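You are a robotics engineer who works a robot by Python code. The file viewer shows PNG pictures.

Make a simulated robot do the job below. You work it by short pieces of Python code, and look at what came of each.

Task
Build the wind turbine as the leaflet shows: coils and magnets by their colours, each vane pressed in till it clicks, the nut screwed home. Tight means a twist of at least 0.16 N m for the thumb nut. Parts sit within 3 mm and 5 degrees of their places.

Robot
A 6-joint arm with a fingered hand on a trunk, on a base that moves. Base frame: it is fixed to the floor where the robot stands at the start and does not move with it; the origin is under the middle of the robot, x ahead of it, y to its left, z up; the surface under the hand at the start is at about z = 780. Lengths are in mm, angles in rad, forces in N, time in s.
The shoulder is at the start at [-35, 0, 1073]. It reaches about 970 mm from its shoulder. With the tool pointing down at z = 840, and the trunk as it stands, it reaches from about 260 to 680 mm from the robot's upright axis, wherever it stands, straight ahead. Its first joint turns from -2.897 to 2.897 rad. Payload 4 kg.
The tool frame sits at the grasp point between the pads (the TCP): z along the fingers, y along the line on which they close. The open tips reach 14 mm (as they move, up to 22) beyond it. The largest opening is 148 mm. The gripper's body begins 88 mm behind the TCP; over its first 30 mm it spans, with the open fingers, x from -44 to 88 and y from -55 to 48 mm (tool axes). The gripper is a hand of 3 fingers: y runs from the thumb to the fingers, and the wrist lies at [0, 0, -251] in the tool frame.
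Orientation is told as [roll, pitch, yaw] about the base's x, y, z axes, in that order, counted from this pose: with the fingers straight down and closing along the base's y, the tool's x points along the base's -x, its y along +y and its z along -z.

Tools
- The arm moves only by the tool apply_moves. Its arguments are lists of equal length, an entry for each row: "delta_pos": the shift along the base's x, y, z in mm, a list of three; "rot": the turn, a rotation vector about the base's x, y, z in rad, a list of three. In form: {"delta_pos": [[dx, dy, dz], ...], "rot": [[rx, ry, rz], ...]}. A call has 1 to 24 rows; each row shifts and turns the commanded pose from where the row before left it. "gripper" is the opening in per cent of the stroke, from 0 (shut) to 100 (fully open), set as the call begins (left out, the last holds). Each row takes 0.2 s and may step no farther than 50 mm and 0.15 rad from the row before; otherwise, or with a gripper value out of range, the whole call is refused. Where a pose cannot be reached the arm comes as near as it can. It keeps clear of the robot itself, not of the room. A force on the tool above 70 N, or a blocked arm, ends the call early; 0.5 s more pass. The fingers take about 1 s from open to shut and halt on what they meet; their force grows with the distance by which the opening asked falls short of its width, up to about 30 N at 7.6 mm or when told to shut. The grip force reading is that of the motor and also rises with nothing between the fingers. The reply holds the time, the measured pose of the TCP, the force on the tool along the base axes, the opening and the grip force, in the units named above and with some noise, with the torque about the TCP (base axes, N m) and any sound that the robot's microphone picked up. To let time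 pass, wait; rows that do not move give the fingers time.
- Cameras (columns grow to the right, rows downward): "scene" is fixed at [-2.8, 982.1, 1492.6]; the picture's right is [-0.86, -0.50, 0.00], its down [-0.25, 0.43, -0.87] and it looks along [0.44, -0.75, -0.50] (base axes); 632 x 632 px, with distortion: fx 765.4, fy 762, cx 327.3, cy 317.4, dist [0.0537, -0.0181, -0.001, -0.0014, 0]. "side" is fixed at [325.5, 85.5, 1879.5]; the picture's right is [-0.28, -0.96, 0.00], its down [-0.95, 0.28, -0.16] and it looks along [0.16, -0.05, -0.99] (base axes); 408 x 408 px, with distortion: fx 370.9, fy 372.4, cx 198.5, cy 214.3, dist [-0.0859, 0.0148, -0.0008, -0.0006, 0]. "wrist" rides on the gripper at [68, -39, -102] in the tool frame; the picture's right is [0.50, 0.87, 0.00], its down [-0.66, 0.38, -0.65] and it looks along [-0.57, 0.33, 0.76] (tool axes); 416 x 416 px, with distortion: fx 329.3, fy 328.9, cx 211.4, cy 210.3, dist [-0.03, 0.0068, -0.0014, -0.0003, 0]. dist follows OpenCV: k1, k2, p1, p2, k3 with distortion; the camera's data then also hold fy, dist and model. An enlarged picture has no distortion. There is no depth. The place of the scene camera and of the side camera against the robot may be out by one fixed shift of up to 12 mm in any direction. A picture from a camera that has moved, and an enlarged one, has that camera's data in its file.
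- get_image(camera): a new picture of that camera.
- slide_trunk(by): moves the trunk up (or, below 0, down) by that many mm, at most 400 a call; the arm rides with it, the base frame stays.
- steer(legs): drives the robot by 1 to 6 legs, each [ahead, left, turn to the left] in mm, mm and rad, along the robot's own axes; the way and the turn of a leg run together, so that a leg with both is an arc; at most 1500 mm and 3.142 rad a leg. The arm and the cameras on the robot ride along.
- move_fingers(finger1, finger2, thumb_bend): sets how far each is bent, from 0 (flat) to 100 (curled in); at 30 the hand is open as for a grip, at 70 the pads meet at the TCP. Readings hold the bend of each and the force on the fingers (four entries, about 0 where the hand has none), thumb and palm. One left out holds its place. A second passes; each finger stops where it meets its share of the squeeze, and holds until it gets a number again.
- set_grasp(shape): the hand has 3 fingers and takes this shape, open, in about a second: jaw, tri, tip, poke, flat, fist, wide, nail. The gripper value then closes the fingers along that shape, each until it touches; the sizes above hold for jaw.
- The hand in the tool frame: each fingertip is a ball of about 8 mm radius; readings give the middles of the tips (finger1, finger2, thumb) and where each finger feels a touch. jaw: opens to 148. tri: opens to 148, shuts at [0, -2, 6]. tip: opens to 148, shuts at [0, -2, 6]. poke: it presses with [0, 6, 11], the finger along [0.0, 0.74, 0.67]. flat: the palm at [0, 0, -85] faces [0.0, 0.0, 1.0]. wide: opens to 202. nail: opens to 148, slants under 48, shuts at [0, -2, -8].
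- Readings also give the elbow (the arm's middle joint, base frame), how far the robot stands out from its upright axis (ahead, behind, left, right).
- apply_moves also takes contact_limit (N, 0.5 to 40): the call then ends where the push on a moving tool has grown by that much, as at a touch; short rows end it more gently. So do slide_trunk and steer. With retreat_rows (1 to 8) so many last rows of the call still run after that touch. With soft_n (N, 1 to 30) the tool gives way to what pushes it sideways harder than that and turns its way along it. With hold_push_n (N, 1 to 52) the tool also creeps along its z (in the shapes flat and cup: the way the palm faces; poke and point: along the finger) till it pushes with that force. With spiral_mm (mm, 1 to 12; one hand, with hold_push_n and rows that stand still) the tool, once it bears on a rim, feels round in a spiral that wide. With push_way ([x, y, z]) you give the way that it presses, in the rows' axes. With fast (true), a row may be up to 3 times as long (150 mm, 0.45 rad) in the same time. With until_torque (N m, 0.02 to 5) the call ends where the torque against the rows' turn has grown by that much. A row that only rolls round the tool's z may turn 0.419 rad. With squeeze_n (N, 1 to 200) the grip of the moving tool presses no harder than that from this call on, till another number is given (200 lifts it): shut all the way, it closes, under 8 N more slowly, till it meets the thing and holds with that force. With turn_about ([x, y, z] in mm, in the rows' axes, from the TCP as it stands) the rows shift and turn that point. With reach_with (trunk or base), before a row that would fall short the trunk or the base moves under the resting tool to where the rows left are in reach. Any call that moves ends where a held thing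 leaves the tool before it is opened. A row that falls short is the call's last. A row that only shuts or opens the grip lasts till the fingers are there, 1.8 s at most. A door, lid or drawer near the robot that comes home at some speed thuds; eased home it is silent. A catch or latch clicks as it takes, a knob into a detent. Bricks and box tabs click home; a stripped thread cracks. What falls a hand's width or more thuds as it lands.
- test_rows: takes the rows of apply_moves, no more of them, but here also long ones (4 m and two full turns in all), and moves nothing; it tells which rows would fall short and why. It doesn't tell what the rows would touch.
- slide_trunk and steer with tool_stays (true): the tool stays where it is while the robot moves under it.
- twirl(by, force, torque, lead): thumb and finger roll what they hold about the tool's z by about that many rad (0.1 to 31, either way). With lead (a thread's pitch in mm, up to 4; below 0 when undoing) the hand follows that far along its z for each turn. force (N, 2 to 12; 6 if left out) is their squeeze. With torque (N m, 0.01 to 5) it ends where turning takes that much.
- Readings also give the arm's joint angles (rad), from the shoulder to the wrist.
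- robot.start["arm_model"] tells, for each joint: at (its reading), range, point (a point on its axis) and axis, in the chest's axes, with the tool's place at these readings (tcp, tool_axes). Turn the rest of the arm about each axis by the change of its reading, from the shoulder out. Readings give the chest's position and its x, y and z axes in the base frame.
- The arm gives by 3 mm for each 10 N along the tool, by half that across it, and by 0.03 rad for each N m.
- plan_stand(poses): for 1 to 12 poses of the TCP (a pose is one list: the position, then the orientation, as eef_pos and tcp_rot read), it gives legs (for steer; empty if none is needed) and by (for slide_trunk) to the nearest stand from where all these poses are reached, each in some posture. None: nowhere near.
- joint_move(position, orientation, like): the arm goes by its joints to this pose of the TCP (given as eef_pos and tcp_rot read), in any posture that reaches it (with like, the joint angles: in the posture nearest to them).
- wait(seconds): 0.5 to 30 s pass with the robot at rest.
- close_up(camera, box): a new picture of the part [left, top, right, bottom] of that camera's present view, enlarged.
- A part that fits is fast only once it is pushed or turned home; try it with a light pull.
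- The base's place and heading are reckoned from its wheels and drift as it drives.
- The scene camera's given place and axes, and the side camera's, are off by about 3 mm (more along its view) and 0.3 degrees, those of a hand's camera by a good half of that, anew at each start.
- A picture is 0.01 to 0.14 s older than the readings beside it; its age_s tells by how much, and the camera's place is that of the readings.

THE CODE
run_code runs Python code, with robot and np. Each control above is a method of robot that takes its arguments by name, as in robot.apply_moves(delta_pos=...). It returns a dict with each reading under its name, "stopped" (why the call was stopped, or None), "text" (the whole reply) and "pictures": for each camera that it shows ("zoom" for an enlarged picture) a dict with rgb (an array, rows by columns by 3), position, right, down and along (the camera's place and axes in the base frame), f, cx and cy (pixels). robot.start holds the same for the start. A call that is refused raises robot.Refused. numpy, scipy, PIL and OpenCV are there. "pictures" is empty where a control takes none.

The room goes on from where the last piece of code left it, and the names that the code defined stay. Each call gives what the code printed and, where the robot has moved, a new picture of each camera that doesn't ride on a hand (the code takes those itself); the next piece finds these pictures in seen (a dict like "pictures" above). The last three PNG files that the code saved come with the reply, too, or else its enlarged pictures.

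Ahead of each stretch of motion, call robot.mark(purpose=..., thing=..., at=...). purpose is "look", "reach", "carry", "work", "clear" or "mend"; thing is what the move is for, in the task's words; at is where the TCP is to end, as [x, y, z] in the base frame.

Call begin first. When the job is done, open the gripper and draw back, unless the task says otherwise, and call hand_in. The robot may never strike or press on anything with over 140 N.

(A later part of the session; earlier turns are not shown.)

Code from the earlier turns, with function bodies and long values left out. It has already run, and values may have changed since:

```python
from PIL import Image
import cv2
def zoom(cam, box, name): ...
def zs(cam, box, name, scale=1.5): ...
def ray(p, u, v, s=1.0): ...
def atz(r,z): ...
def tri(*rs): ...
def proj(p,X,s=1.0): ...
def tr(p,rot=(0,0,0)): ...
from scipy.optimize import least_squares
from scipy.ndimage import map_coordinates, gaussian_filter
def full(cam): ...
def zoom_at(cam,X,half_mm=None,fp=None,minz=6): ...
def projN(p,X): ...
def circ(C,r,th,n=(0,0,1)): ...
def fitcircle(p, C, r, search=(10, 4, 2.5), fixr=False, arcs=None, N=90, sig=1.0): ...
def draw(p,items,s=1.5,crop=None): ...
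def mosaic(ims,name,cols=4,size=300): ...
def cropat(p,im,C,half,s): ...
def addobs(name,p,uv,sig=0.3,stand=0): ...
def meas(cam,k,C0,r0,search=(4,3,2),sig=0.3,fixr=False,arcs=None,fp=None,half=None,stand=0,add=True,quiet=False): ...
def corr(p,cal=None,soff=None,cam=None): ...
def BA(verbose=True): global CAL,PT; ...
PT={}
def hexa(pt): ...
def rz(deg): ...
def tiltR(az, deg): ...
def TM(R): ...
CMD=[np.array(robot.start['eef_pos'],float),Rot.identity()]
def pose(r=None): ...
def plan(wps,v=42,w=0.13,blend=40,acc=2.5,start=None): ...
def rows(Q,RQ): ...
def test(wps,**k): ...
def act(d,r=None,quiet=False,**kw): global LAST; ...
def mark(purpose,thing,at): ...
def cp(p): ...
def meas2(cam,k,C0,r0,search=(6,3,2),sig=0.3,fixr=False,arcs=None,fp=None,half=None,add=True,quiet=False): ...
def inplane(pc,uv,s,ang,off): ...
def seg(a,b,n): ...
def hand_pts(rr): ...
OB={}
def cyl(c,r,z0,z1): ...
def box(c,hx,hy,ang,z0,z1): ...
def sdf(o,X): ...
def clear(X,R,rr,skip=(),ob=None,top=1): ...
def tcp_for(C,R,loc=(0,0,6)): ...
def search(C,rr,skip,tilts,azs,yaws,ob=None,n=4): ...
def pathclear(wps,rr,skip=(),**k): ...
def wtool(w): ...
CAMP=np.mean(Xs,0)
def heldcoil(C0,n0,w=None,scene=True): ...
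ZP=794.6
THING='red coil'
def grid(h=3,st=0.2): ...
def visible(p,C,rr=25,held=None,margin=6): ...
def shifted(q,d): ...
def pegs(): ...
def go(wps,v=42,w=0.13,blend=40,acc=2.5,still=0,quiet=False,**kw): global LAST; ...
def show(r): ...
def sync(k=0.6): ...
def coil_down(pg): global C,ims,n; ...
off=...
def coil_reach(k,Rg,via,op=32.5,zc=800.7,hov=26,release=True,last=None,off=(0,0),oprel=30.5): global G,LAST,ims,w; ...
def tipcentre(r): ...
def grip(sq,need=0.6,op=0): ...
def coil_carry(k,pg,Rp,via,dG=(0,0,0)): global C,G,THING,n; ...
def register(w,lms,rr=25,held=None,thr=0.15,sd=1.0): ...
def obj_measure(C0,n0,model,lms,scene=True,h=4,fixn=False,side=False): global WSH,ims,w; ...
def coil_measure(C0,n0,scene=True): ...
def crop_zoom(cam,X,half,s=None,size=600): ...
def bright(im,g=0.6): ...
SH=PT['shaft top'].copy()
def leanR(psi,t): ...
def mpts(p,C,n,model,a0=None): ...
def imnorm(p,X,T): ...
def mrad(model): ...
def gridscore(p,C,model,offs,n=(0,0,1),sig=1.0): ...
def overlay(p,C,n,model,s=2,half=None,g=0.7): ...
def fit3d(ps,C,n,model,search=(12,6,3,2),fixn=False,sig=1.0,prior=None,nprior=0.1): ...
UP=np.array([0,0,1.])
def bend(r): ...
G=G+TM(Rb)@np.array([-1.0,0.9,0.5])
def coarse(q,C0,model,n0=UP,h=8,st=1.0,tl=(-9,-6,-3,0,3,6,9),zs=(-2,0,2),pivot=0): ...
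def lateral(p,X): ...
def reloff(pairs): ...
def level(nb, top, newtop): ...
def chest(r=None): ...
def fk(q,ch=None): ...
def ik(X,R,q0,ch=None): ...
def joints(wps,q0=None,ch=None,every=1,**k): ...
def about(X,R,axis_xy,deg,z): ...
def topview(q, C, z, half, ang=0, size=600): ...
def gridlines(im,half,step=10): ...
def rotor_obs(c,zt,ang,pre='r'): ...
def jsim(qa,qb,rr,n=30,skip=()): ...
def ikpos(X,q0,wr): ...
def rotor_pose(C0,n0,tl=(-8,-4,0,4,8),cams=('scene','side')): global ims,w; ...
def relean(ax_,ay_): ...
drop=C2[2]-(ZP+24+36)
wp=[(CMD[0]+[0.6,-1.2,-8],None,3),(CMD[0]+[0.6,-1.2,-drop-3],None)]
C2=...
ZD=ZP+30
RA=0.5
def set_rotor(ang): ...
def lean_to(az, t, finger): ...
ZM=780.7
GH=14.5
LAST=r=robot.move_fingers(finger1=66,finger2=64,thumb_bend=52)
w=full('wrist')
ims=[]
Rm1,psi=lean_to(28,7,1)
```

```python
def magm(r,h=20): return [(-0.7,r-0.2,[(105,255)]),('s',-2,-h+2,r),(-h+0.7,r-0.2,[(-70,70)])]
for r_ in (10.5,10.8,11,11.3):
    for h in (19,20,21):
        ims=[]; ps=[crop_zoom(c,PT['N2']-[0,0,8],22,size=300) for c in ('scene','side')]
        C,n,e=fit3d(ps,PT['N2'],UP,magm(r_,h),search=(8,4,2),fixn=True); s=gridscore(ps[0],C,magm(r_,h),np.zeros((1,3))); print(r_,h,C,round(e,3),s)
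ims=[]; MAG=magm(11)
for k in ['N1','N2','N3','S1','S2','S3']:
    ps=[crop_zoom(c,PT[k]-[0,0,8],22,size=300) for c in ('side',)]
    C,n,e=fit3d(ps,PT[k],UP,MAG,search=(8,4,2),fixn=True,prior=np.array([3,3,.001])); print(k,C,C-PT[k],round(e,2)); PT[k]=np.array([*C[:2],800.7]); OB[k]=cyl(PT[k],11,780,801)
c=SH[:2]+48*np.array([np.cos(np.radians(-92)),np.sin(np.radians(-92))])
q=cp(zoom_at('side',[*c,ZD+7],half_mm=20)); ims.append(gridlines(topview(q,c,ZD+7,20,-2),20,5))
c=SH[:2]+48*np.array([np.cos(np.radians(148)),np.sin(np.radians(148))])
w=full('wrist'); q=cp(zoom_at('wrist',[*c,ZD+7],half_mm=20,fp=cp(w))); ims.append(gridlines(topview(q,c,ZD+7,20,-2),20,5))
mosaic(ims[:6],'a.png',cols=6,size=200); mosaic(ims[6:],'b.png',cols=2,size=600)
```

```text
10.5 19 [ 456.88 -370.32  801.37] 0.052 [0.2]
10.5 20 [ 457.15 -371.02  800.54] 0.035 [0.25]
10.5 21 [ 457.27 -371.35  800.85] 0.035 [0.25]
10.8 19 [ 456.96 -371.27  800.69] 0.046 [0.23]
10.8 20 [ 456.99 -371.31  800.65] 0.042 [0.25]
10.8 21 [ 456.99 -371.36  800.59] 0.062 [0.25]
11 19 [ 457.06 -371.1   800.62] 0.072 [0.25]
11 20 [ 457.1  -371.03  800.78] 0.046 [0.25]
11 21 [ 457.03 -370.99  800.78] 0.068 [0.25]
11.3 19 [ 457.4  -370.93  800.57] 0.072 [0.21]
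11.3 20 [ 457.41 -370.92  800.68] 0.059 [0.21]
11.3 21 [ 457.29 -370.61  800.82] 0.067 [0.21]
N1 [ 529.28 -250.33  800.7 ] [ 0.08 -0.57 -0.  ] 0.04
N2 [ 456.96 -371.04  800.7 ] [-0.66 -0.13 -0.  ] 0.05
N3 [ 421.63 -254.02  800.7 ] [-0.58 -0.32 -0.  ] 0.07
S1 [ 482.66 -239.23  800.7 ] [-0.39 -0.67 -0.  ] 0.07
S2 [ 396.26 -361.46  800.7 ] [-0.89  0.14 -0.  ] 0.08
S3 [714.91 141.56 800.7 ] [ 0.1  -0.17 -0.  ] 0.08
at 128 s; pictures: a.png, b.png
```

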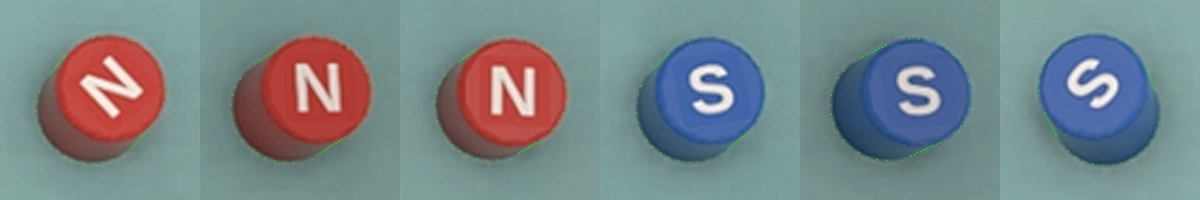

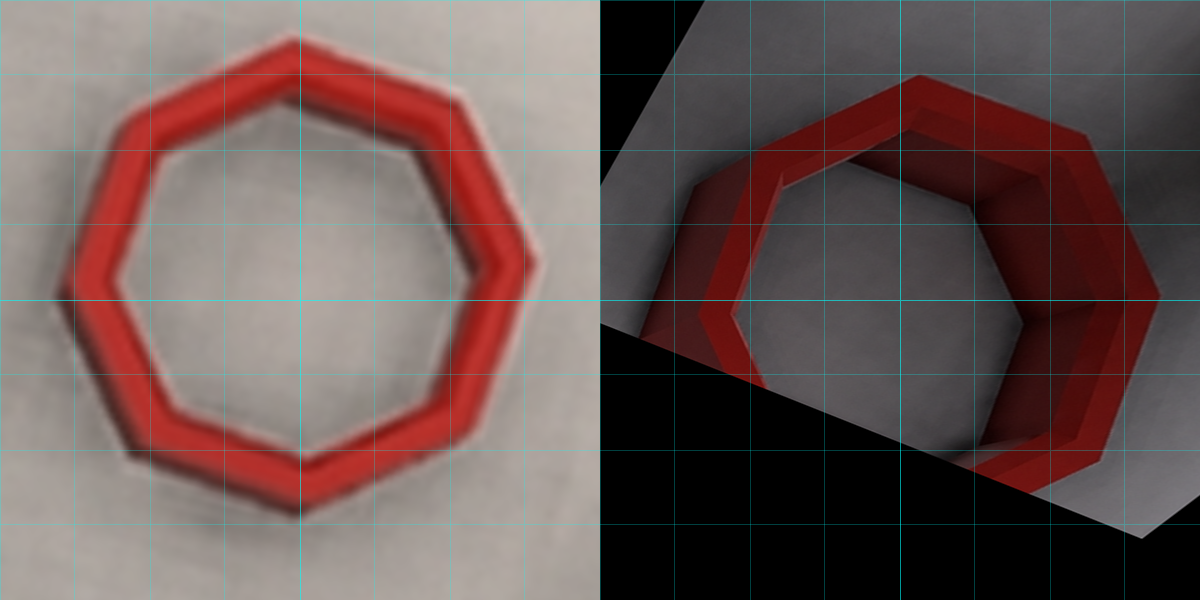

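```python
MAG=magm(10.9); RIM=6.0
def pocket_c(k,ang,c=None):
    c=SH if c is None else c; a=np.radians(ang+30+60*k); return np.array([c[0]+48*np.cos(a),c[1]+48*np.sin(a),ZD])
def pocket_pts(cam,c,ang,sel=None,rim=None):
    rim=rim or RIM; Xs=[];Ts=[]; S=[]
    for j in range(8):
        a=np.radians(ang+45*j); b=a+np.pi/4; m=(a+b)/2; e0=np.array([np.cos(a),np.sin(a),0]); e1=np.array([np.cos(b),np.sin(b),0])
        near=(np.array([np.cos(m),np.sin(m)])@(cam-c)[:2]>10) if sel is None else sel[j]; S.append(near)
        for rad,z in ([(15.35,0),(15.35,rim)] if near else [(15.35,rim),(12.3,0)]):
            t=np.linspace(.15,.85,6)[:,None]; Xs.append(c+rad*(e0*(1-t)+e1*t)+[0,0,z]); Ts.append(np.tile((e1-e0)/np.linalg.norm(e1-e0),(6,1)))
    return np.vstack(Xs),np.vstack(Ts),S
def edgefield(p,sig=1.0):
    im=np.sqrt(gaussian_filter(p['rgb'].astype(float),(sig,sig,0))+4); return im,np.gradient(im,axis=(0,1))
def fitgen(items,x0,sd,search=(8,4,2),show_=True):
    # items: (picture, fun(x)->(X,T))
    x=np.array(x0,float); x0=x.copy(); IM=[edgefield(p)[0] for p,f in items]
    for sr0 in search:
        D=[]
        for (p,f),im in zip(items,IM):
            X,T=f(x); sc=p['f']/((X.mean(0)-p['position'])@p['along']); sr=max(2,sr0*sc/8)
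            q=projN(p,X); nn=imnorm(p,X,T); s=np.arange(-sr,sr+.01,0.25); S=q[:,None,:]+s[None,:,None]*nn[:,None,:]
            val=np.stack([map_coordinates(im[...,k],[S[...,1],S[...,0]],order=1,mode='nearest') for k in range(3)],-1)
            g=gaussian_filter(np.linalg.norm(np.gradient(val,axis=1),axis=2),(0,2)); j=g.argmax(1); E=S[np.arange(len(q)),j]; H,Wd=im.shape[:2]
            ok=(j>0)&(j<len(s)-1)&(g.max(1)>0.015)&(E[:,0]>1)&(E[:,0]<Wd-2)&(E[:,1]>1)&(E[:,1]<H-2); D.append((p,f,ok,E[ok],nn[ok],sc))
        def res(x):
            R=np.concatenate([((projN(p,f(x)[0][ok])-E)*nn).sum(1)/sc/0.1 for p,f,ok,E,nn,sc in D]); return np.r_[np.sign(R)*np.sqrt(np.log1p(R**2)),(x-x0)/sd]
        o=least_squares(res,x); x=o.x
    if show_:
        for p,f in items:
            X,T=f(x); im=np.array(Image.fromarray(bright(p['rgb'],.7)).resize((p['rgb'].shape[1]*2,p['rgb'].shape[0]*2),Image.BICUBIC))
            for a in (projN(p,X)+.5)*2-.5: cv2.circle(im,(int(round(a[0]*16)),int(round(a[1]*16))),28,(0,255,0),-1,cv2.LINE_AA,4)
            mid=(X.min(0)+X.max(0))/2; ims.append(cropat(p,im,mid,np.linalg.norm(X-mid,axis=1).max()*1.15+2,2))
    R=np.sqrt(np.expm1(o.fun[:-len(x)]**2))*0.1
    return x,(np.median(R).round(3),int((R<.15).sum()))
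def genscore(items,xs):
    out=np.zeros(len(xs))
    for p,f in items:
        im,(gy,gx)=edgefield(p,1.5)
        for i,x in enumerate(xs):
            X,T=f(x); q=projN(p,X); Nn=imnorm(p,X,T); g=0
            for k in range(3): g=g+(map_coordinates(gx[...,k],[q[:,1],q[:,0]],order=1)*Nn[:,0]+map_coordinates(gy[...,k],[q[:,1],q[:,0]],order=1)*Nn[:,1])**2
            out[i]+=np.minimum(np.sqrt(g),.25).sum()
    return out
def rotor_angle(ang0,rng=12,cams=('side','scene'),show_=False):
    items=[]
    for c in cams:
        q=cp(zoom_at(c,[*SH[:2],ZD],half_mm=70))
        def f(x,q=q,sels=[pocket_pts(q['position'],pocket_c(k,ang0),ang0)[2] for k in range(6)]):
            A=[pocket_pts(q['position'],pocket_c(k,x[0]),x[0],sels[k]) for k in range(6)]; return np.vstack([a[0] for a in A]),np.vstack([a[1] for a in A])
        items.append((q,f))
    xs=[[a] for a in np.arange(ang0-rng,ang0+rng,0.5)]; a=xs[genscore(items,xs).argmax()]
    x,e=fitgen(items,a,np.array([5.]),search=(6,3),show_=show_); print('rotor angle',x,e); return x[0]
ims=[]; RA=rotor_angle(0,show_=True); set_rotor(RA); mosaic(ims,'b.png',cols=2,size=600)
def mag_reach(k,Rg,via,op=23,hov=24,skip=(),sq=8):
    global G,w,ims,LAST
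    G=tcp_for([*PT[k][:2],ZM+14],Rg); rr=op*.74+8
    print(G,clear(G,Rg,rr,[k],top=2))
    wp=via+[(G+[0,0,hov],Rg)]
    if not(pathclear(wp,rr,skip=skip)>2.5 and test(wp)): return False
    mark('reach',MN[k[0]],G); go(wp,gripper=op,squeeze_n=sq)
    return mag_look(k,hov)
def mag_look(k,hov=24):
    global w,ims
    w=full('wrist'); ims=[w['rgb']]
    q=cp(zoom_at('wrist',PT[k]-[0,0,8],half_mm=24,fp=cp(w))); offs=grid(5,.25); s=gridscore(q,PT[k],MAG,offs)
    C,n,e=fit3d([q],PT[k]+offs[s.argmax()],UP,MAG,search=(6,3,2),fixn=True); X,M=wtool(w); loc=M.T@(C-[0,0,6-hov]-X)
    print('seen',C-PT[k],round(e,2),round(s.max(),2),'grip point in tool',loc)
    ims.append(crop_zoom('scene',CMD[0]+[0,0,10],80)['rgb']); mosaic(ims,'a.png',cols=3,size=400); return loc
MN={'N':'red magnet','S':'blue magnet'}
Rm1,psi=lean_to(30+RA,7,1); Rg=rz(-8)*Rm1
az=np.radians(127); u=np.array([np.cos(az),np.sin(az),0])
wp0=[(CMD[0]+14*u+[0,0,20],None,8),(CMD[0]+62*u+[0,0,42],None,22),(np.array([418,-20,900.]),rz(-80),45),(np.array([425,-190,895.]),rz(-110),50),(np.array([*PT['N1'][:2],872])+[-10,0,0],Rg,18)]
G=tcp_for([*PT['N1'][:2],ZM+14],Rg); wp=wp0+[(G+[0,0,24],Rg)]
print(clear(G,Rg,25,['N1'],top=2)); pathclear(wp[:2],[16,19,43]); pathclear(wp,[25,25,43],skip=['rhub','shaft']); Q,RQ=plan(wp); print([clear(Q[i],RQ[i],[25,25,43]) for i in range(3,len(Q))]); test(wp)
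```

```text
rotor angle [0.81] (np.float64(0.215), 245)
[(5.3, 'S1', 'tip3'), (36.1, 'rdisc', 'f3')]
clearance (0.1, 'rp1', 'tip1', 0)
clearance (-4.0, 'rp1', 'tip1', 0)
[(23.8, 'rs1', 'tip1'), (27.0, 'shaft', 'f2'), (25.5, 'shaft', 'f2'), (23.1, 'shaft', 'f2'), (25.3, 'shaft', 'f2'), (32.1, 'shaft', 'f2'), (43.6, 'shaft', 'body'), (36.7, 'shaft', 'body'), (37.4, 'shaft', 'f1'), (42.3, 'rs2', 'tip1'), (43.7, 'rs2', 'tip1'), (45.6, 'rs2', 'tip1'), (54.5, 'shaft', 'cam'), (37.4, 'N1', 'tip1'), (16.9, 'N1', 'tip1'), (11.6, 'N1', 'tip1')]
18 rows: every row is in reach
at 128 s; pictures: scene, side, b.png
```

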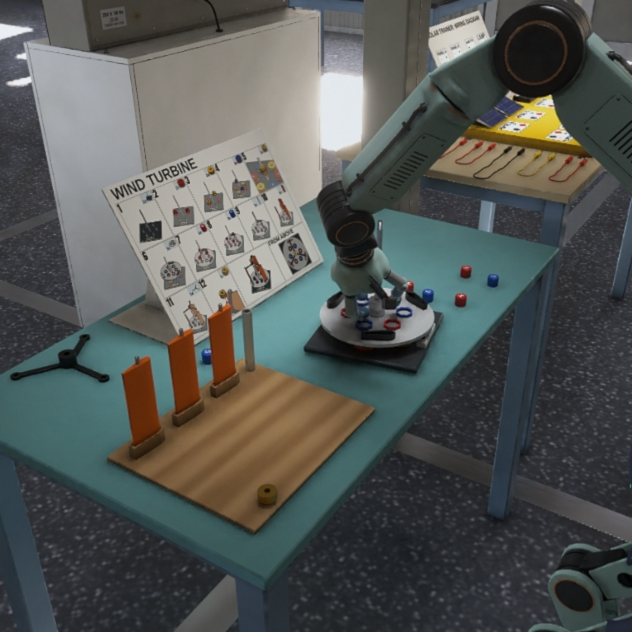

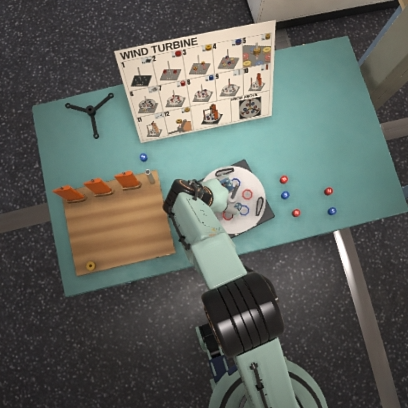

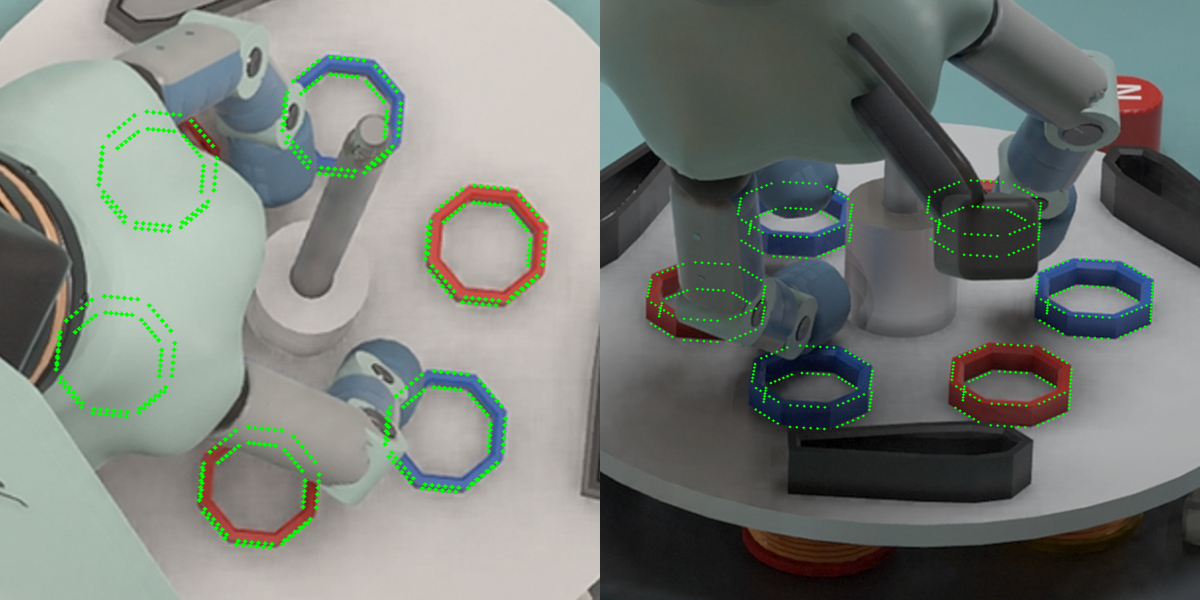

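```python
d,r=rows(Q,RQ)
mark('clear','rotor',Q[4]); robot.apply_moves(delta_pos=d[:4],rot=r[:4])
mark('reach','red magnet',G); LAST=robot.apply_moves(delta_pos=d[4:],rot=r[4:],gripper=23,squeeze_n=8); CMD[:]=[Q[-1],RQ[-1]]; show(LAST); print(LAST['fingertips'],LAST['shape'])
loc=mag_look('N1')
ims=[]
def base_check():
    # shaft tip and plate against the first measures
    Cs,ns,e=fit3d([cp(zoom_at('side',SH,half_mm=8)),crop_zoom('scene',SH-[0,0,20],30)],SH,UP,([(0,3.05)],[(0,3.0,[(90,270)]),('s',-19,-45,4.95)]),search=(8,4,2),fixn=True,prior=np.array([3,3,.2])); print('shaft tip',Cs-SH,round(e,2)); return Cs
Cs=base_check(); RA=rotor_angle(RA,show_=True); mosaic(ims,'b.png',cols=2,size=500)
```

```text
t 133.0 pos [529.5, -248.6, 822.8] err [-0.5  1.4 -1.9] [0.1 0.1 0.1] F [-0.1, 0.0, -0.6] T [-0.02, 0.0, -0.02] w 33.8 gf 0.1 stop 
[[20.9, 12.0, 5.9], [-21.9, 12.9, 6.3], [-0.3, -24.9, 5.7]] jaw
seen [-0.43 -2.26  0.47] 0.03 0.25 grip point in tool [-3.53  2.4   6.74]
shaft tip [-0.04 -0.06 -0.03] 0.04
rotor angle [0.65] (np.float64(0.208), 237)
at 133 s; pictures: scene, side, a.png, b.png
```

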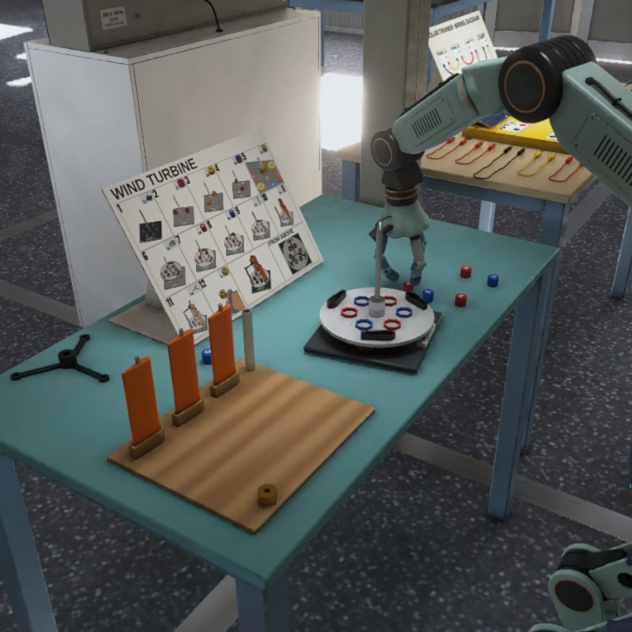

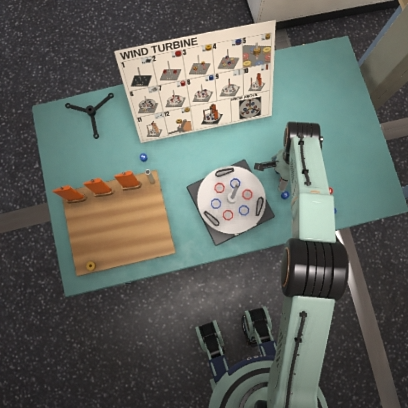

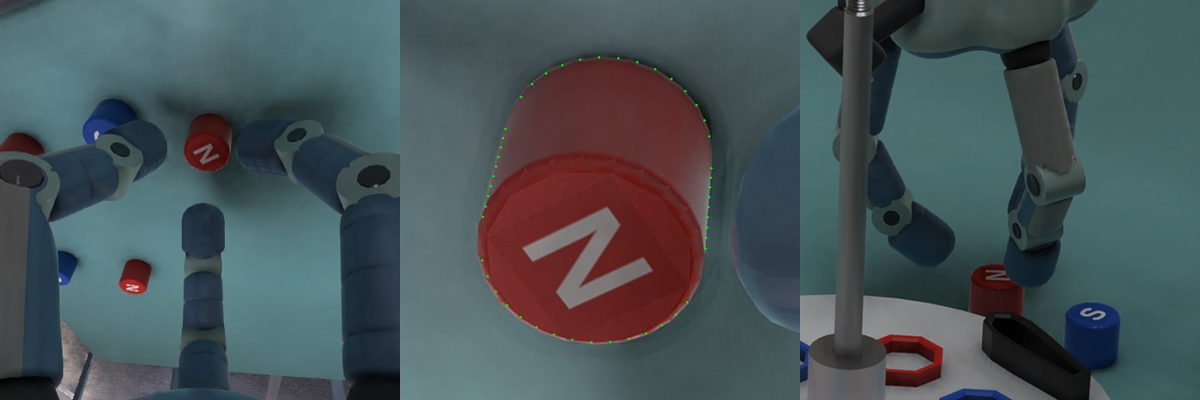

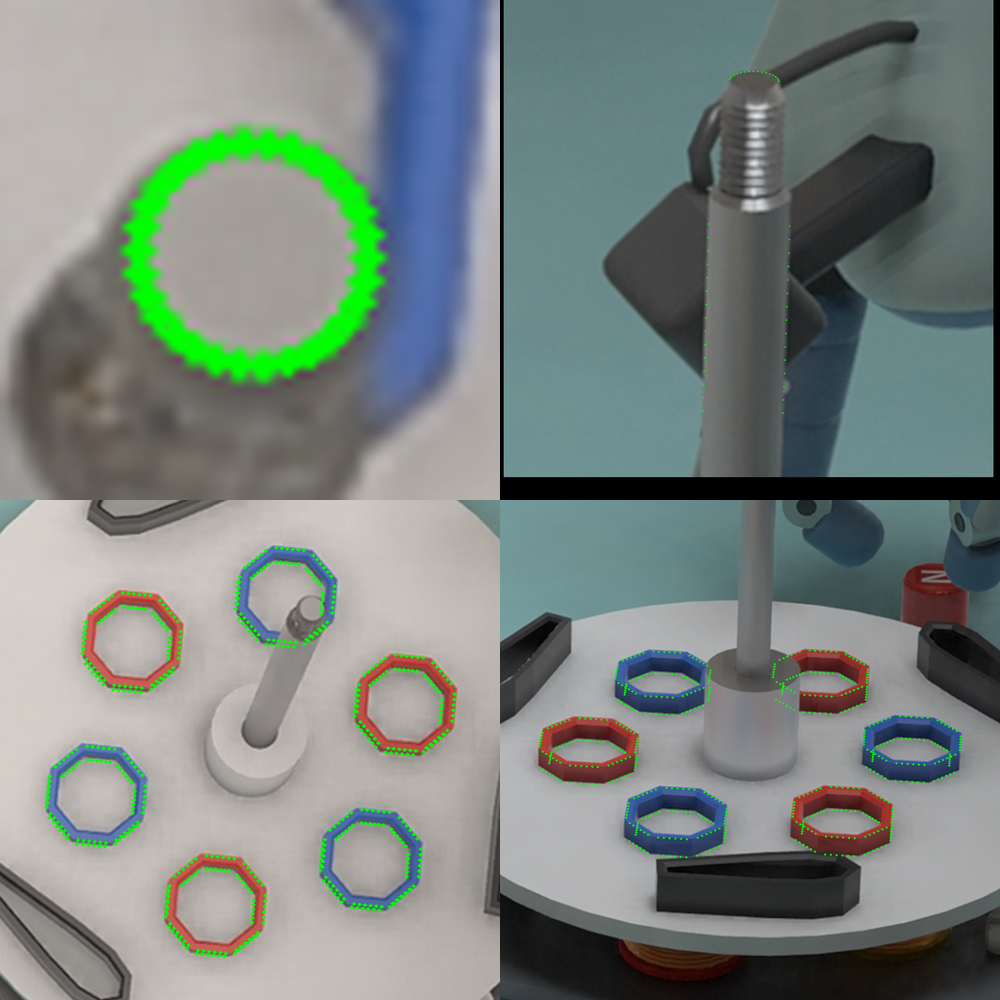

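```python
def rotor_in_wrist(w,ang0,skip=(),hubz=True):
    # rotor centre (as the wrist view has it) and angle
    wc=cp(w); items=[]
    for k in range(6):
        c=pocket_c(k,ang0); u=proj(wc,c)
        if k in skip or (c-wc['position'])@wc['along']<30 or (u<-10).any() or (u>426).any(): continue
        q=cp(zoom_at('wrist',c+[0,0,3],half_mm=21,fp=wc)); sel=pocket_pts(q['position'],c,ang0)[2]
        items.append((q,lambda x,q=q,k=k,sel=sel: pocket_pts(q['position'],pocket_c(k,x[3],SH+[x[0],x[1],0])+[0,0,x[2]],x[3],sel)[:2]))
    c=np.array([*SH[:2],ZD+30]); u=proj(wc,c)
    if (u>0).all() and (u<416).all():
        q=cp(zoom_at('wrist',c-[0,0,10],half_mm=28,fp=wc)); items.append((q,lambda x,q=q: mpts(q,c+x[:3],UP,[(0,13.95),('s',-2,-26,14),('s',4,25,4.95)],np.arctan2(*(q['position']-c)[[1,0]]))))
    xs=[[a,b,0,ang0] for a in np.arange(-3.5,3.6,.5) for b in np.arange(-3.5,3.6,.5)]; x0=xs[genscore(items,xs).argmax()]
    x,e=fitgen(items,x0,np.array([3,3,1.5,3.]),search=(8,5,3,2)); print('rotor in wrist view',x,e); return x
def mag_measure(k,dz,skip=(),n0=UP):
    global w,ims,RA
    w=full('wrist'); ims=[w['rgb']]
    RA=rotor_angle(RA,rng=4); x=rotor_in_wrist(w,RA,skip)
    pc=pocket_c(k,x[3],SH+[x[0],x[1],0])+[0,0,x[2]]; C0=pc+[0,0,20+dz]
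    q=cp(zoom_at('wrist',C0-[0,0,8],half_mm=26,fp=cp(w))); sc,C1,n1=coarse(q,C0,MAG,n0,h=4,st=.5,tl=(-5,0,5),zs=(-1.5,0,1.5),pivot=10)
    C,n,e=fit3d([q],C1,n1,MAG,search=(8,5,3,2),prior=2.5); X,M=wtool(w)
    off=C-20*n-pc; print('magnet tilt',np.degrees(n[:2]),round(e,2),'bottom over pocket floor',off,'in tool',M.T@(C-6*n-X))
    Cw=C-x[:3]; qs=crop_zoom('scene',Cw-[0,0,10],30); offs=grid(2.5,.2); s=gridscore(qs,Cw,MAG,offs,n)
    C2,_,e=fit3d([qs],Cw+offs[s.argmax()],n,MAG,search=(4,2),fixn=True,prior=np.array([3,3,.001])); print('scene minus wrist: right %.2f down %.2f score %.2f'%((C2-Cw)@qs['right'],(C2-Cw)@qs['down'],s.max()))
    mosaic(ims,'a.png',cols=4,size=300); return off,n
def mag_carry(m,k,Rp,via,skip=(),hov=12):
    global THING,off,n,G
    THING=MN[m[0]]; Rg=CMD[1]
    H=tcp_for(pocket_c(k,RA)+[0,0,14+hov],Rp)
    save=CMD[:]; CMD[:]=[G,Rg]; wp=via(G,H)+[(H,Rp)]
    ok=pathclear(wp,17,skip=[m])>3 and test(wp); CMD[:]=save
    cl=clear(H-[0,0,hov-2],Rp,22,[f'rp{k}',m],top=3); print('at the pocket',cl)
    if not ok or cl[0][0]<1.5: return
    r=go([(G,Rg)],contact_limit=5,acc=1.5)
    if r['stopped']: return
    r=grip(8); c,rad_=tipcentre(r)
    if not 13<r['gripper_width']<24: return
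    if np.linalg.norm(c)>1.5: H=H-TM(Rp)@[*c,0]*[1,1,0]*.7; wp=via(G,H)+[(H,Rp)]
    del OB[m]; mark('carry',THING,H-[0,0,hov])
    r=go(wp,still=1); print(r['fingertips'],r['finger forces'],tipcentre(r))
    off,n=mag_measure(k,hov,skip)
sync(0.9); set_rotor(RA); Rm1,psi=lean_to(30+RA,7,1)
mag_carry('N1',0,Rm1,lambda G,H:[(G+[3,0,62],None,30),(np.array([635,-170,885]),None,50),(np.array([625,-40,885]),Rm1,40),(H+[24,14,22],Rm1,16)])
```

```text
clearance (5.3, 'shaft', 'body', 11)
12 rows: every row is in reach
at the pocket [(4.3, 'rs0', 'tip1'), (4.8, 'rdisc', 'tip1'), (5.3, 'shaft', 'body')]
t 134.4 pos [530.0, -250.2, 803.5] err [ 0.  -0.2  2.8] [-0.1 -0.1  0.1] F [-0.1, -0.2, 0.6] T [-0.03, 0.06, 0.02] w 33.8 gf 0.1 stop 
grip t 135.5 w 17.8 gf 8.0 [[14.2, 8.0, 5.9], [-15.2, 9.2, 6.2], [0.5, -16.1, 5.9]] [5.5, 5.3, 0.0, 0.0, 5.5, 0.0] (array([-0.83,  0.6 ]), np.float64(16.750727365777273))
t 138.3 pos [550.3, -51.0, 858.9] err [-1.3 -1.2  2.3] [-0.1 -0.1 -0.3] F [-0.5, -0.1, -0.8] T [0.02, -0.02, -0.01] w 18.2 gf 8.3 stop 
[[14.2, 8.0, 5.9], [-15.2, 7.7, 4.6], [0.5, -16.1, 5.9]] [6.6, 6.7, 0.1, 0.0, 6.8, 0.0] (array([-0.42,  0.37]), np.float64(16.494935123003355))
rotor angle [0.84] (np.float64(0.205), 166)
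rotor in wrist view [-0.25 -1.31  0.56  0.54] (np.float64(0.06), 311)
magnet tilt [ -2.08 -12.21] 0.06 bottom over pocket floor [ 0.96  4.51 16.15] in tool [-0.4   2.05  3.7 ]
scene minus wrist: right -2.92 down 0.61 score 0.09
at 138 s; pictures: scene, side, a.png
```

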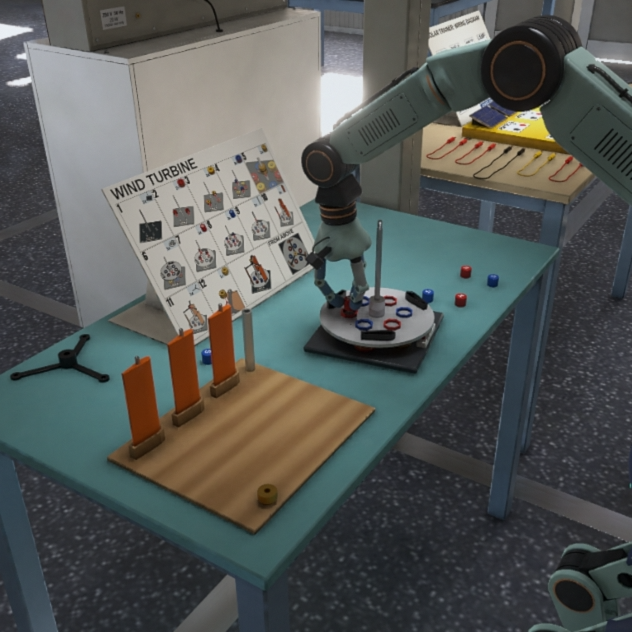

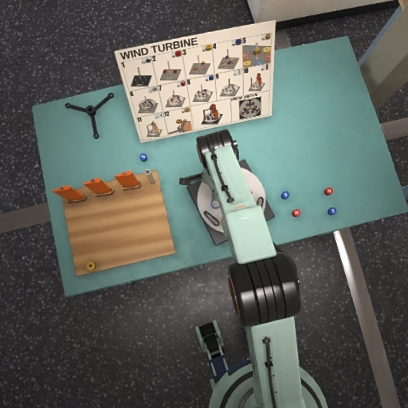

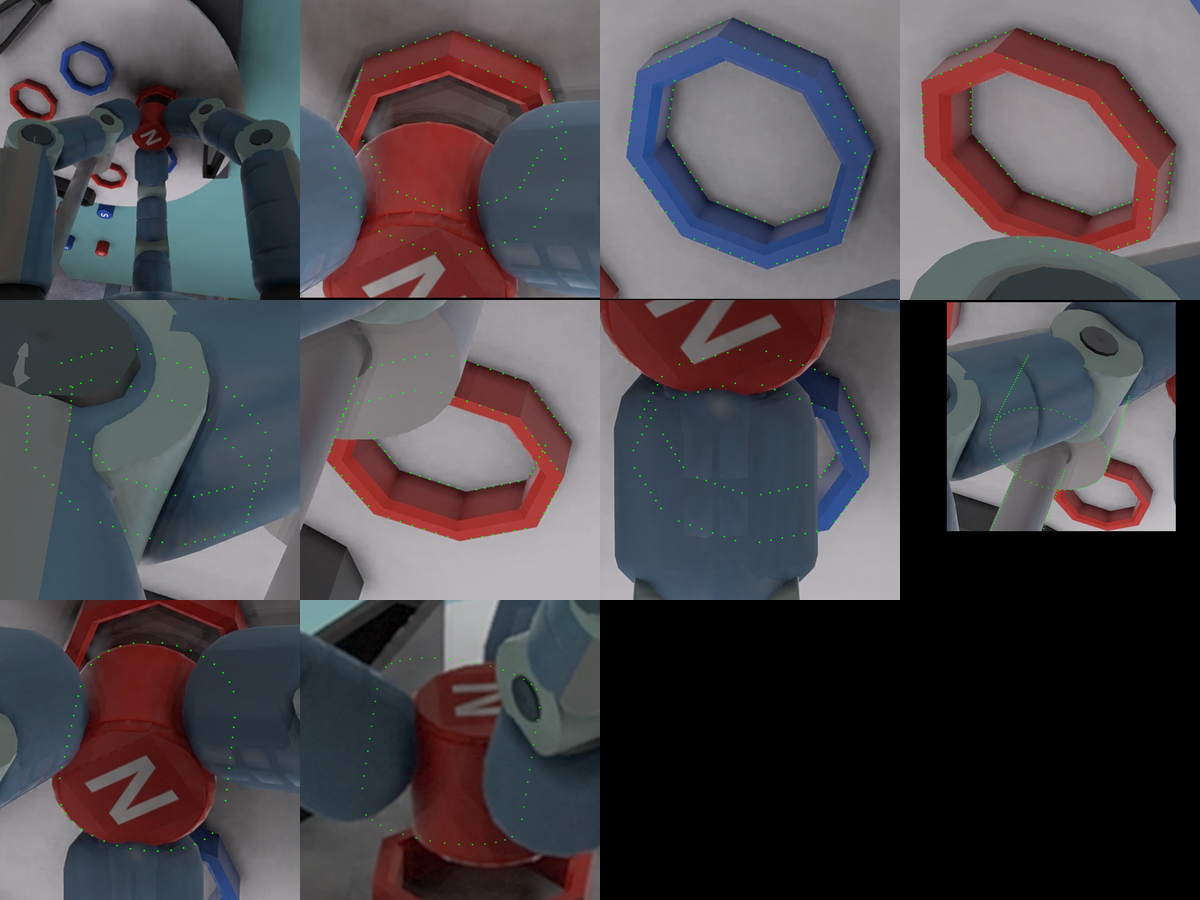

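```python
MAGH=[(-1.0,10.95,[(92,150),(210,268)]),(-1.0,10.95,[(-45,45)]),(-19.2,10.9,[(-38,38)])]
x=np.array([-0.25,-1.31,0.56,0.54]); pc=pocket_c(0,x[3],SH+[x[0],x[1],0])+[0,0,x[2]]
X,M=wtool(w); C0=X+M@np.array([-0.5,0.5,7.5])+[0,0,6]; ims=[]
q=cp(zoom_at('wrist',C0-[0,0,8],half_mm=22,fp=cp(w))); sc,C1,n1=coarse(q,C0,MAGH,UP,h=3,st=.5,tl=(-4,0,4),zs=(-3,-2,-1,0,1,2,3),pivot=10); print(sc,C1-C0,np.degrees(n1[:2]))
C,n,e=fit3d([q],C1,n1,MAGH,search=(6,4,2),prior=2.5); print(np.degrees(n[:2]),e,C-20*n-pc,M.T@(C-6*n-X))
Cw=C-x[:3]; qs=crop_zoom('scene',Cw-[0,0,10],24); ims.append(overlay(qs,Cw,n,MAG))
mosaic(ims,'a.png',cols=2,size=600)
```

```text
0.24503105301805703 [ 0.  -2.5 -1. ] [0. 0.]
[0.52 1.71] 0.029776329261098668 [-1.23 -0.94 11.63] [-2.48  1.97  8.16]
at 138 s; pictures: a.png
```

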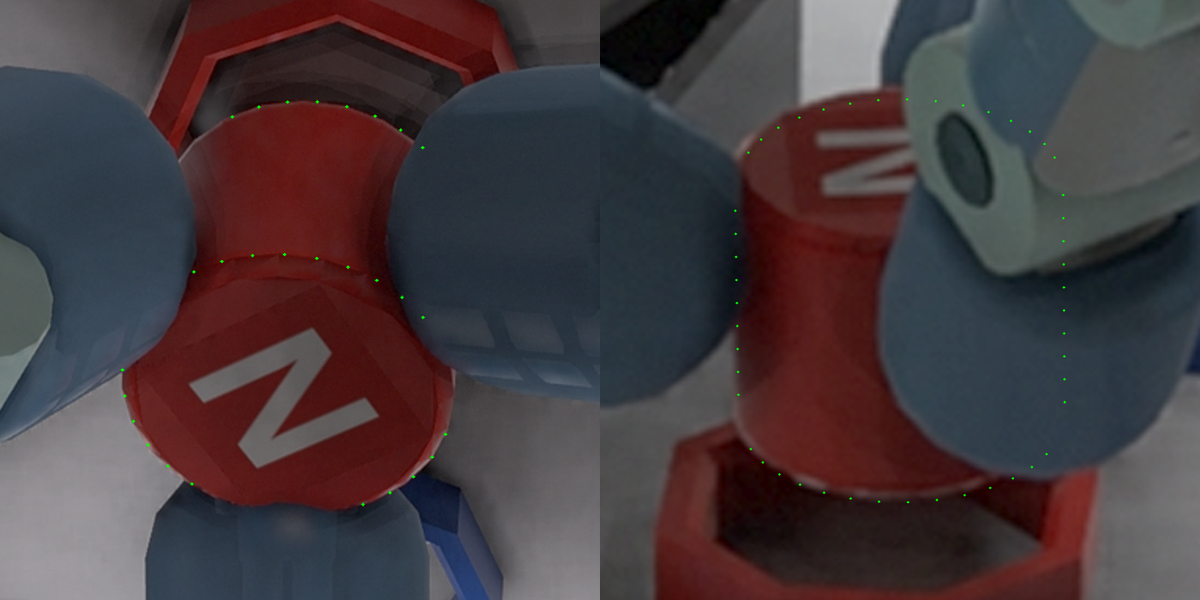

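```python
CAMP=CAMP+[2,-1.6,-0.8]
def mag_measure(k,dz,skip=(),n0=UP):
    global w,ims,RA
    w=full('wrist'); ims=[w['rgb']]
    RA=rotor_angle(RA,rng=4); x=rotor_in_wrist(w,RA,skip); ims=ims[:2]
    pc=pocket_c(k,x[3],SH+[x[0],x[1],0])+[0,0,x[2]]; X,M=wtool(w); c,_=tipcentre(LAST); C0=X+M@np.array([*c,7.0])+[0,0,6]
    q=cp(zoom_at('wrist',C0-[0,0,8],half_mm=22,fp=cp(w))); sc,C1,n1=coarse(q,C0,MAGH,n0,h=2.5,st=.5,tl=(-4,0,4),zs=(-2,-1,0,1,2),pivot=10)
    C,n,e=fit3d([q],C1,n1,MAGH,search=(6,4,2),prior=2.5)
    off=C-20*n-pc; print('magnet tilt',np.degrees(n[:2]),round(e,2),round(sc,2),'bottom over pocket floor',off,'in tool',M.T@(C-6*n-X))
    Cw=C-x[:3]; qs=crop_zoom('scene',Cw-[0,0,10],24); ims.append(overlay(qs,Cw,n,MAG))
    mosaic(ims,'a.png',cols=4,size=320); return off,n
def mag_down(k,extra=0.3):
    global off,n
    if np.linalg.norm(off[:2])>3.5: print('too far'); return
    d=-off[:2]-3*n[:2]; P1=CMD[0]+[*d,-2.5]; P2=CMD[0]+[*d,-off[2]-extra]
    r=go([(P1,None,1.5),(P2,None)],contact_limit=3.5,v=4,acc=1); print(r['finger forces'])
    off,n=mag_measure(k,0,n0=n)
off=C-20*n-pc+[0,0,.5]
mag_down(0)
```

```text
t 139.9 pos [553.0, -49.8, 850.4] err [ 0.2 -0.9 -0. ] [-0.1 -0.1 -0.3] F [-0.2, 0.1, -0.8] T [0.01, 0.02, 0.01] w 18.4 gf 8.1 stop stopped in row 5: the force on the tool changed by as much as was aske
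[6.7, 6.9, 0.0, 0.0, 7.3, 0.0]
rotor angle [-0.19] (np.float64(0.21), 207)
rotor in wrist view [-1.33 -1.65  0.14 -0.01] (np.float64(0.058), 295)
magnet tilt [0.3  1.29] 0.03 0.25 bottom over pocket floor [0.49 0.3  3.95] in tool [-0.55  0.14  7.01]
at 140 s; pictures: scene, side, a.png
```

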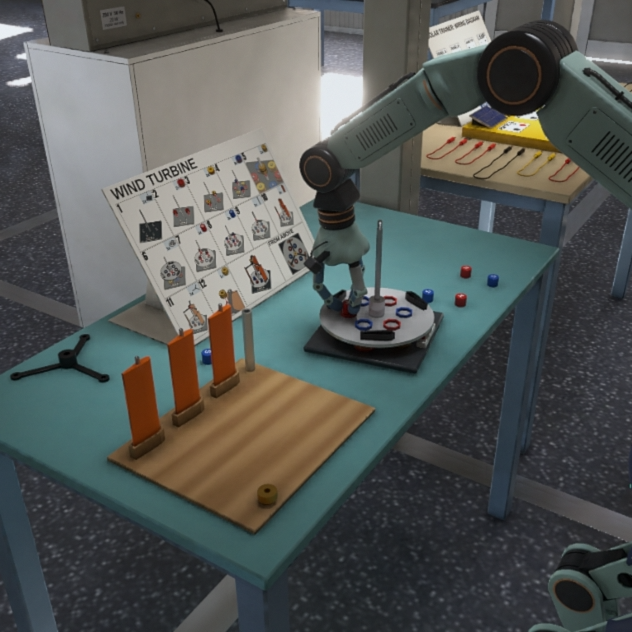

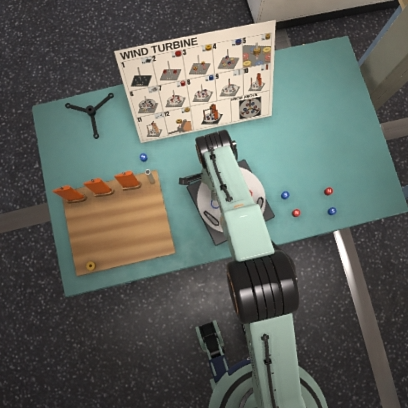

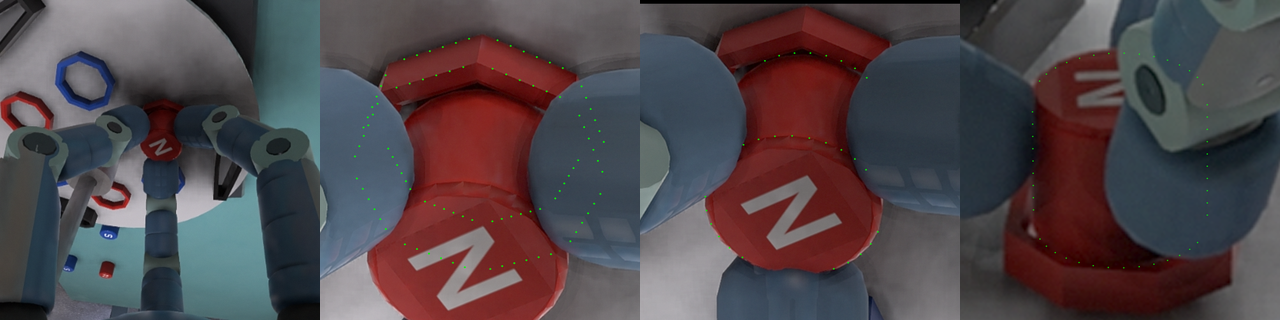

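```python
r=act([[-0.5,-0.3,-0.5],[0,0,-2],[0,0,-2]],contact_limit=4.5); print(r['finger forces'])
off,n=mag_measure(0,0,n0=n)
```

```text
t 140.8 pos [552.5, -48.8, 846.0] err [0.2 0.4 0.1] [-0.1 -0.1 -0.4] F [-0.7, -0.1, 0.1] T [0.02, 0.0, 0.0] w 18.4 gf 8.2 stop 
[6.8, 6.8, 0.0, 0.1, 7.1, 0.1]
rotor angle [-0.33] (np.float64(0.19), 183)
rotor in wrist view [-0.23 -2.56  0.04  0.08] (np.float64(0.062), 284)
magnet tilt [2.54 4.48] 0.04 0.24 bottom over pocket floor [-0.28 -3.92 -2.91] in tool [-3.04  1.89 10.44]
at 141 s; pictures: scene, side, a.png
```

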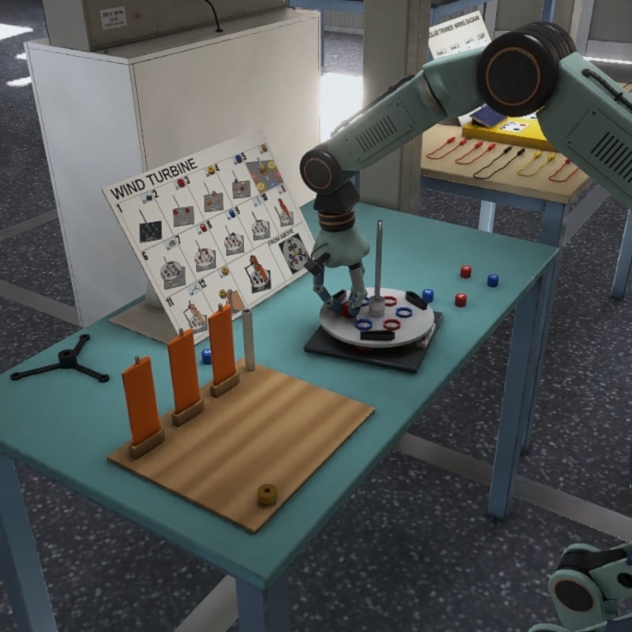

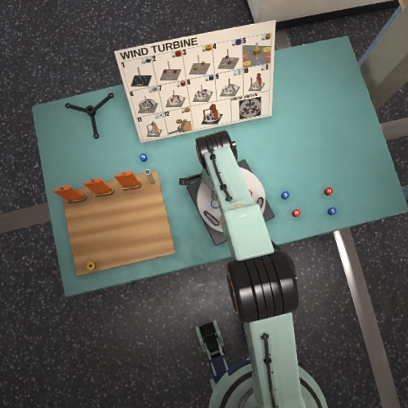

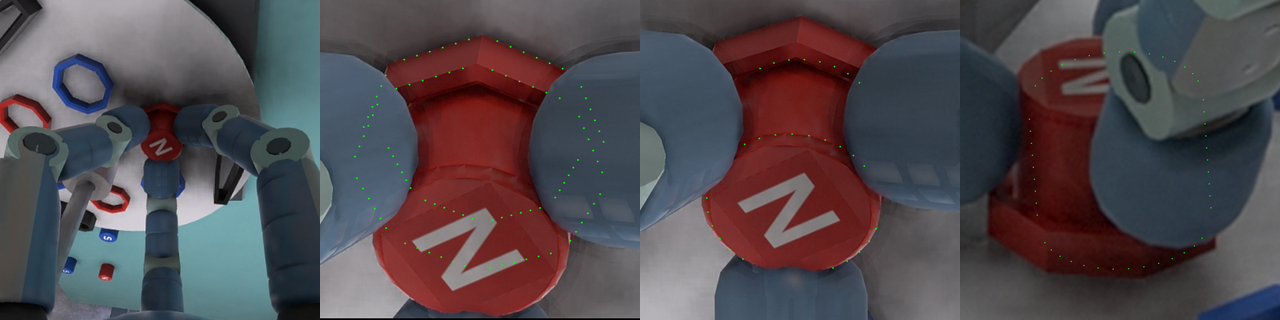

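```python
PLACED=[]
def mag_placed(k):
    PLACED.append(k); set_rotor(RA)
def set_rotor(ang):
    OB.update(rotor_obs(SH,ZD,ang))
    for k in PLACED: OB[f'm{k}']=cyl(pocket_c(k,ang),11,ZD,ZD+20.3)
def mag_check():
    global RA,ims
    ims=[]; RA=rotor_angle(RA,rng=8); set_rotor(RA)
    for k in PLACED:
        c=pocket_c(k,RA)+[0,0,20]; ps=[crop_zoom(cam,c-[0,0,8],22,size=300) for cam in ('scene','side')]
        md=[(-1.0,10.9,[(100,260)]),('s',-2,-12,10.9)]
        C,n,e=fit3d(ps,c,UP,md,search=(8,4,2),prior=2,nprior=.05); print('pocket',k,'magnet top',C-c,np.degrees(n[:2]),round(e,2))
    mosaic(ims,'b.png',cols=6,size=200)
def mag_next(k,m,Rg,via,oprel=19.5,op=23):
    global G,LAST
    G=tcp_for([*PT[m][:2],ZM+13.7],Rg); print(clear(G,Rg,25,[m],top=2))
    X=CMD[0]; u=np.r_[(X-SH)[:2]/np.linalg.norm((X-SH)[:2]),0]
    wp=[(X+[0,0,24]+1.5*u,None,7),(X+34*u+[0,0,40],None,18)]+via(u)+[(G+[0,0,24],Rg)]
    if not(pathclear(wp,23,skip=[f'rp{k}',f'm{k}','rdisc'])>2 and test(wp)): return
    mark('clear',THING,wp[1][0]); act([[0,0,0]],gripper=oprel,quiet=True)
    if k not in PLACED: mag_placed(k)
    Q,RQ=plan(wp); d,r=rows(Q,RQ); robot.apply_moves(delta_pos=d[:3],rot=r[:3])
    mark('reach',MN[m[0]],G); LAST=robot.apply_moves(delta_pos=d[3:],rot=r[3:],gripper=op,squeeze_n=8); CMD[:]=[Q[-1],RQ[-1]]; show(LAST)
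    loc=mag_look(m); mag_check(); return loc
set_rotor(RA)
Rm,psi=lean_to(270+RA,7,3); Rg=rz(-45)*Rm
loc=mag_next(0,'N2',Rg,lambda u:[(np.array([622,-70,890.]),None,35),(np.array([600,-200,885.]),rz(15)*CMD[1],60),(np.array([*PT['N2'][:2],868])+[12,14,0],Rg,20)])
```

```text
[(28.9, 'S2', 'tip3'), (59.0, 'N3', 'f1')]
clearance (5.6, 'rs0', 'tip1', 0)
18 rows: every row is in reach
t 146.3 pos [456.3, -371.4, 823.9] err [-0.1  0.2 -0.5] [ 0.3  0.1 -0.3] F [0.5, -0.2, -1.2] T [-0.01, -0.04, -0.01] w 34.2 gf 0.1 stop 
seen [ 0.23 -0.56 -0.14] 0.06 0.25 grip point in tool [-0.19 -2.39  5.09]
rotor angle [0.07] (np.float64(0.242), 324)
pocket 0 magnet top [0.63 0.6  0.57] [ 1.54 -0.07] 0.06
at 146 s; pictures: scene, side, a.png, b.png
```

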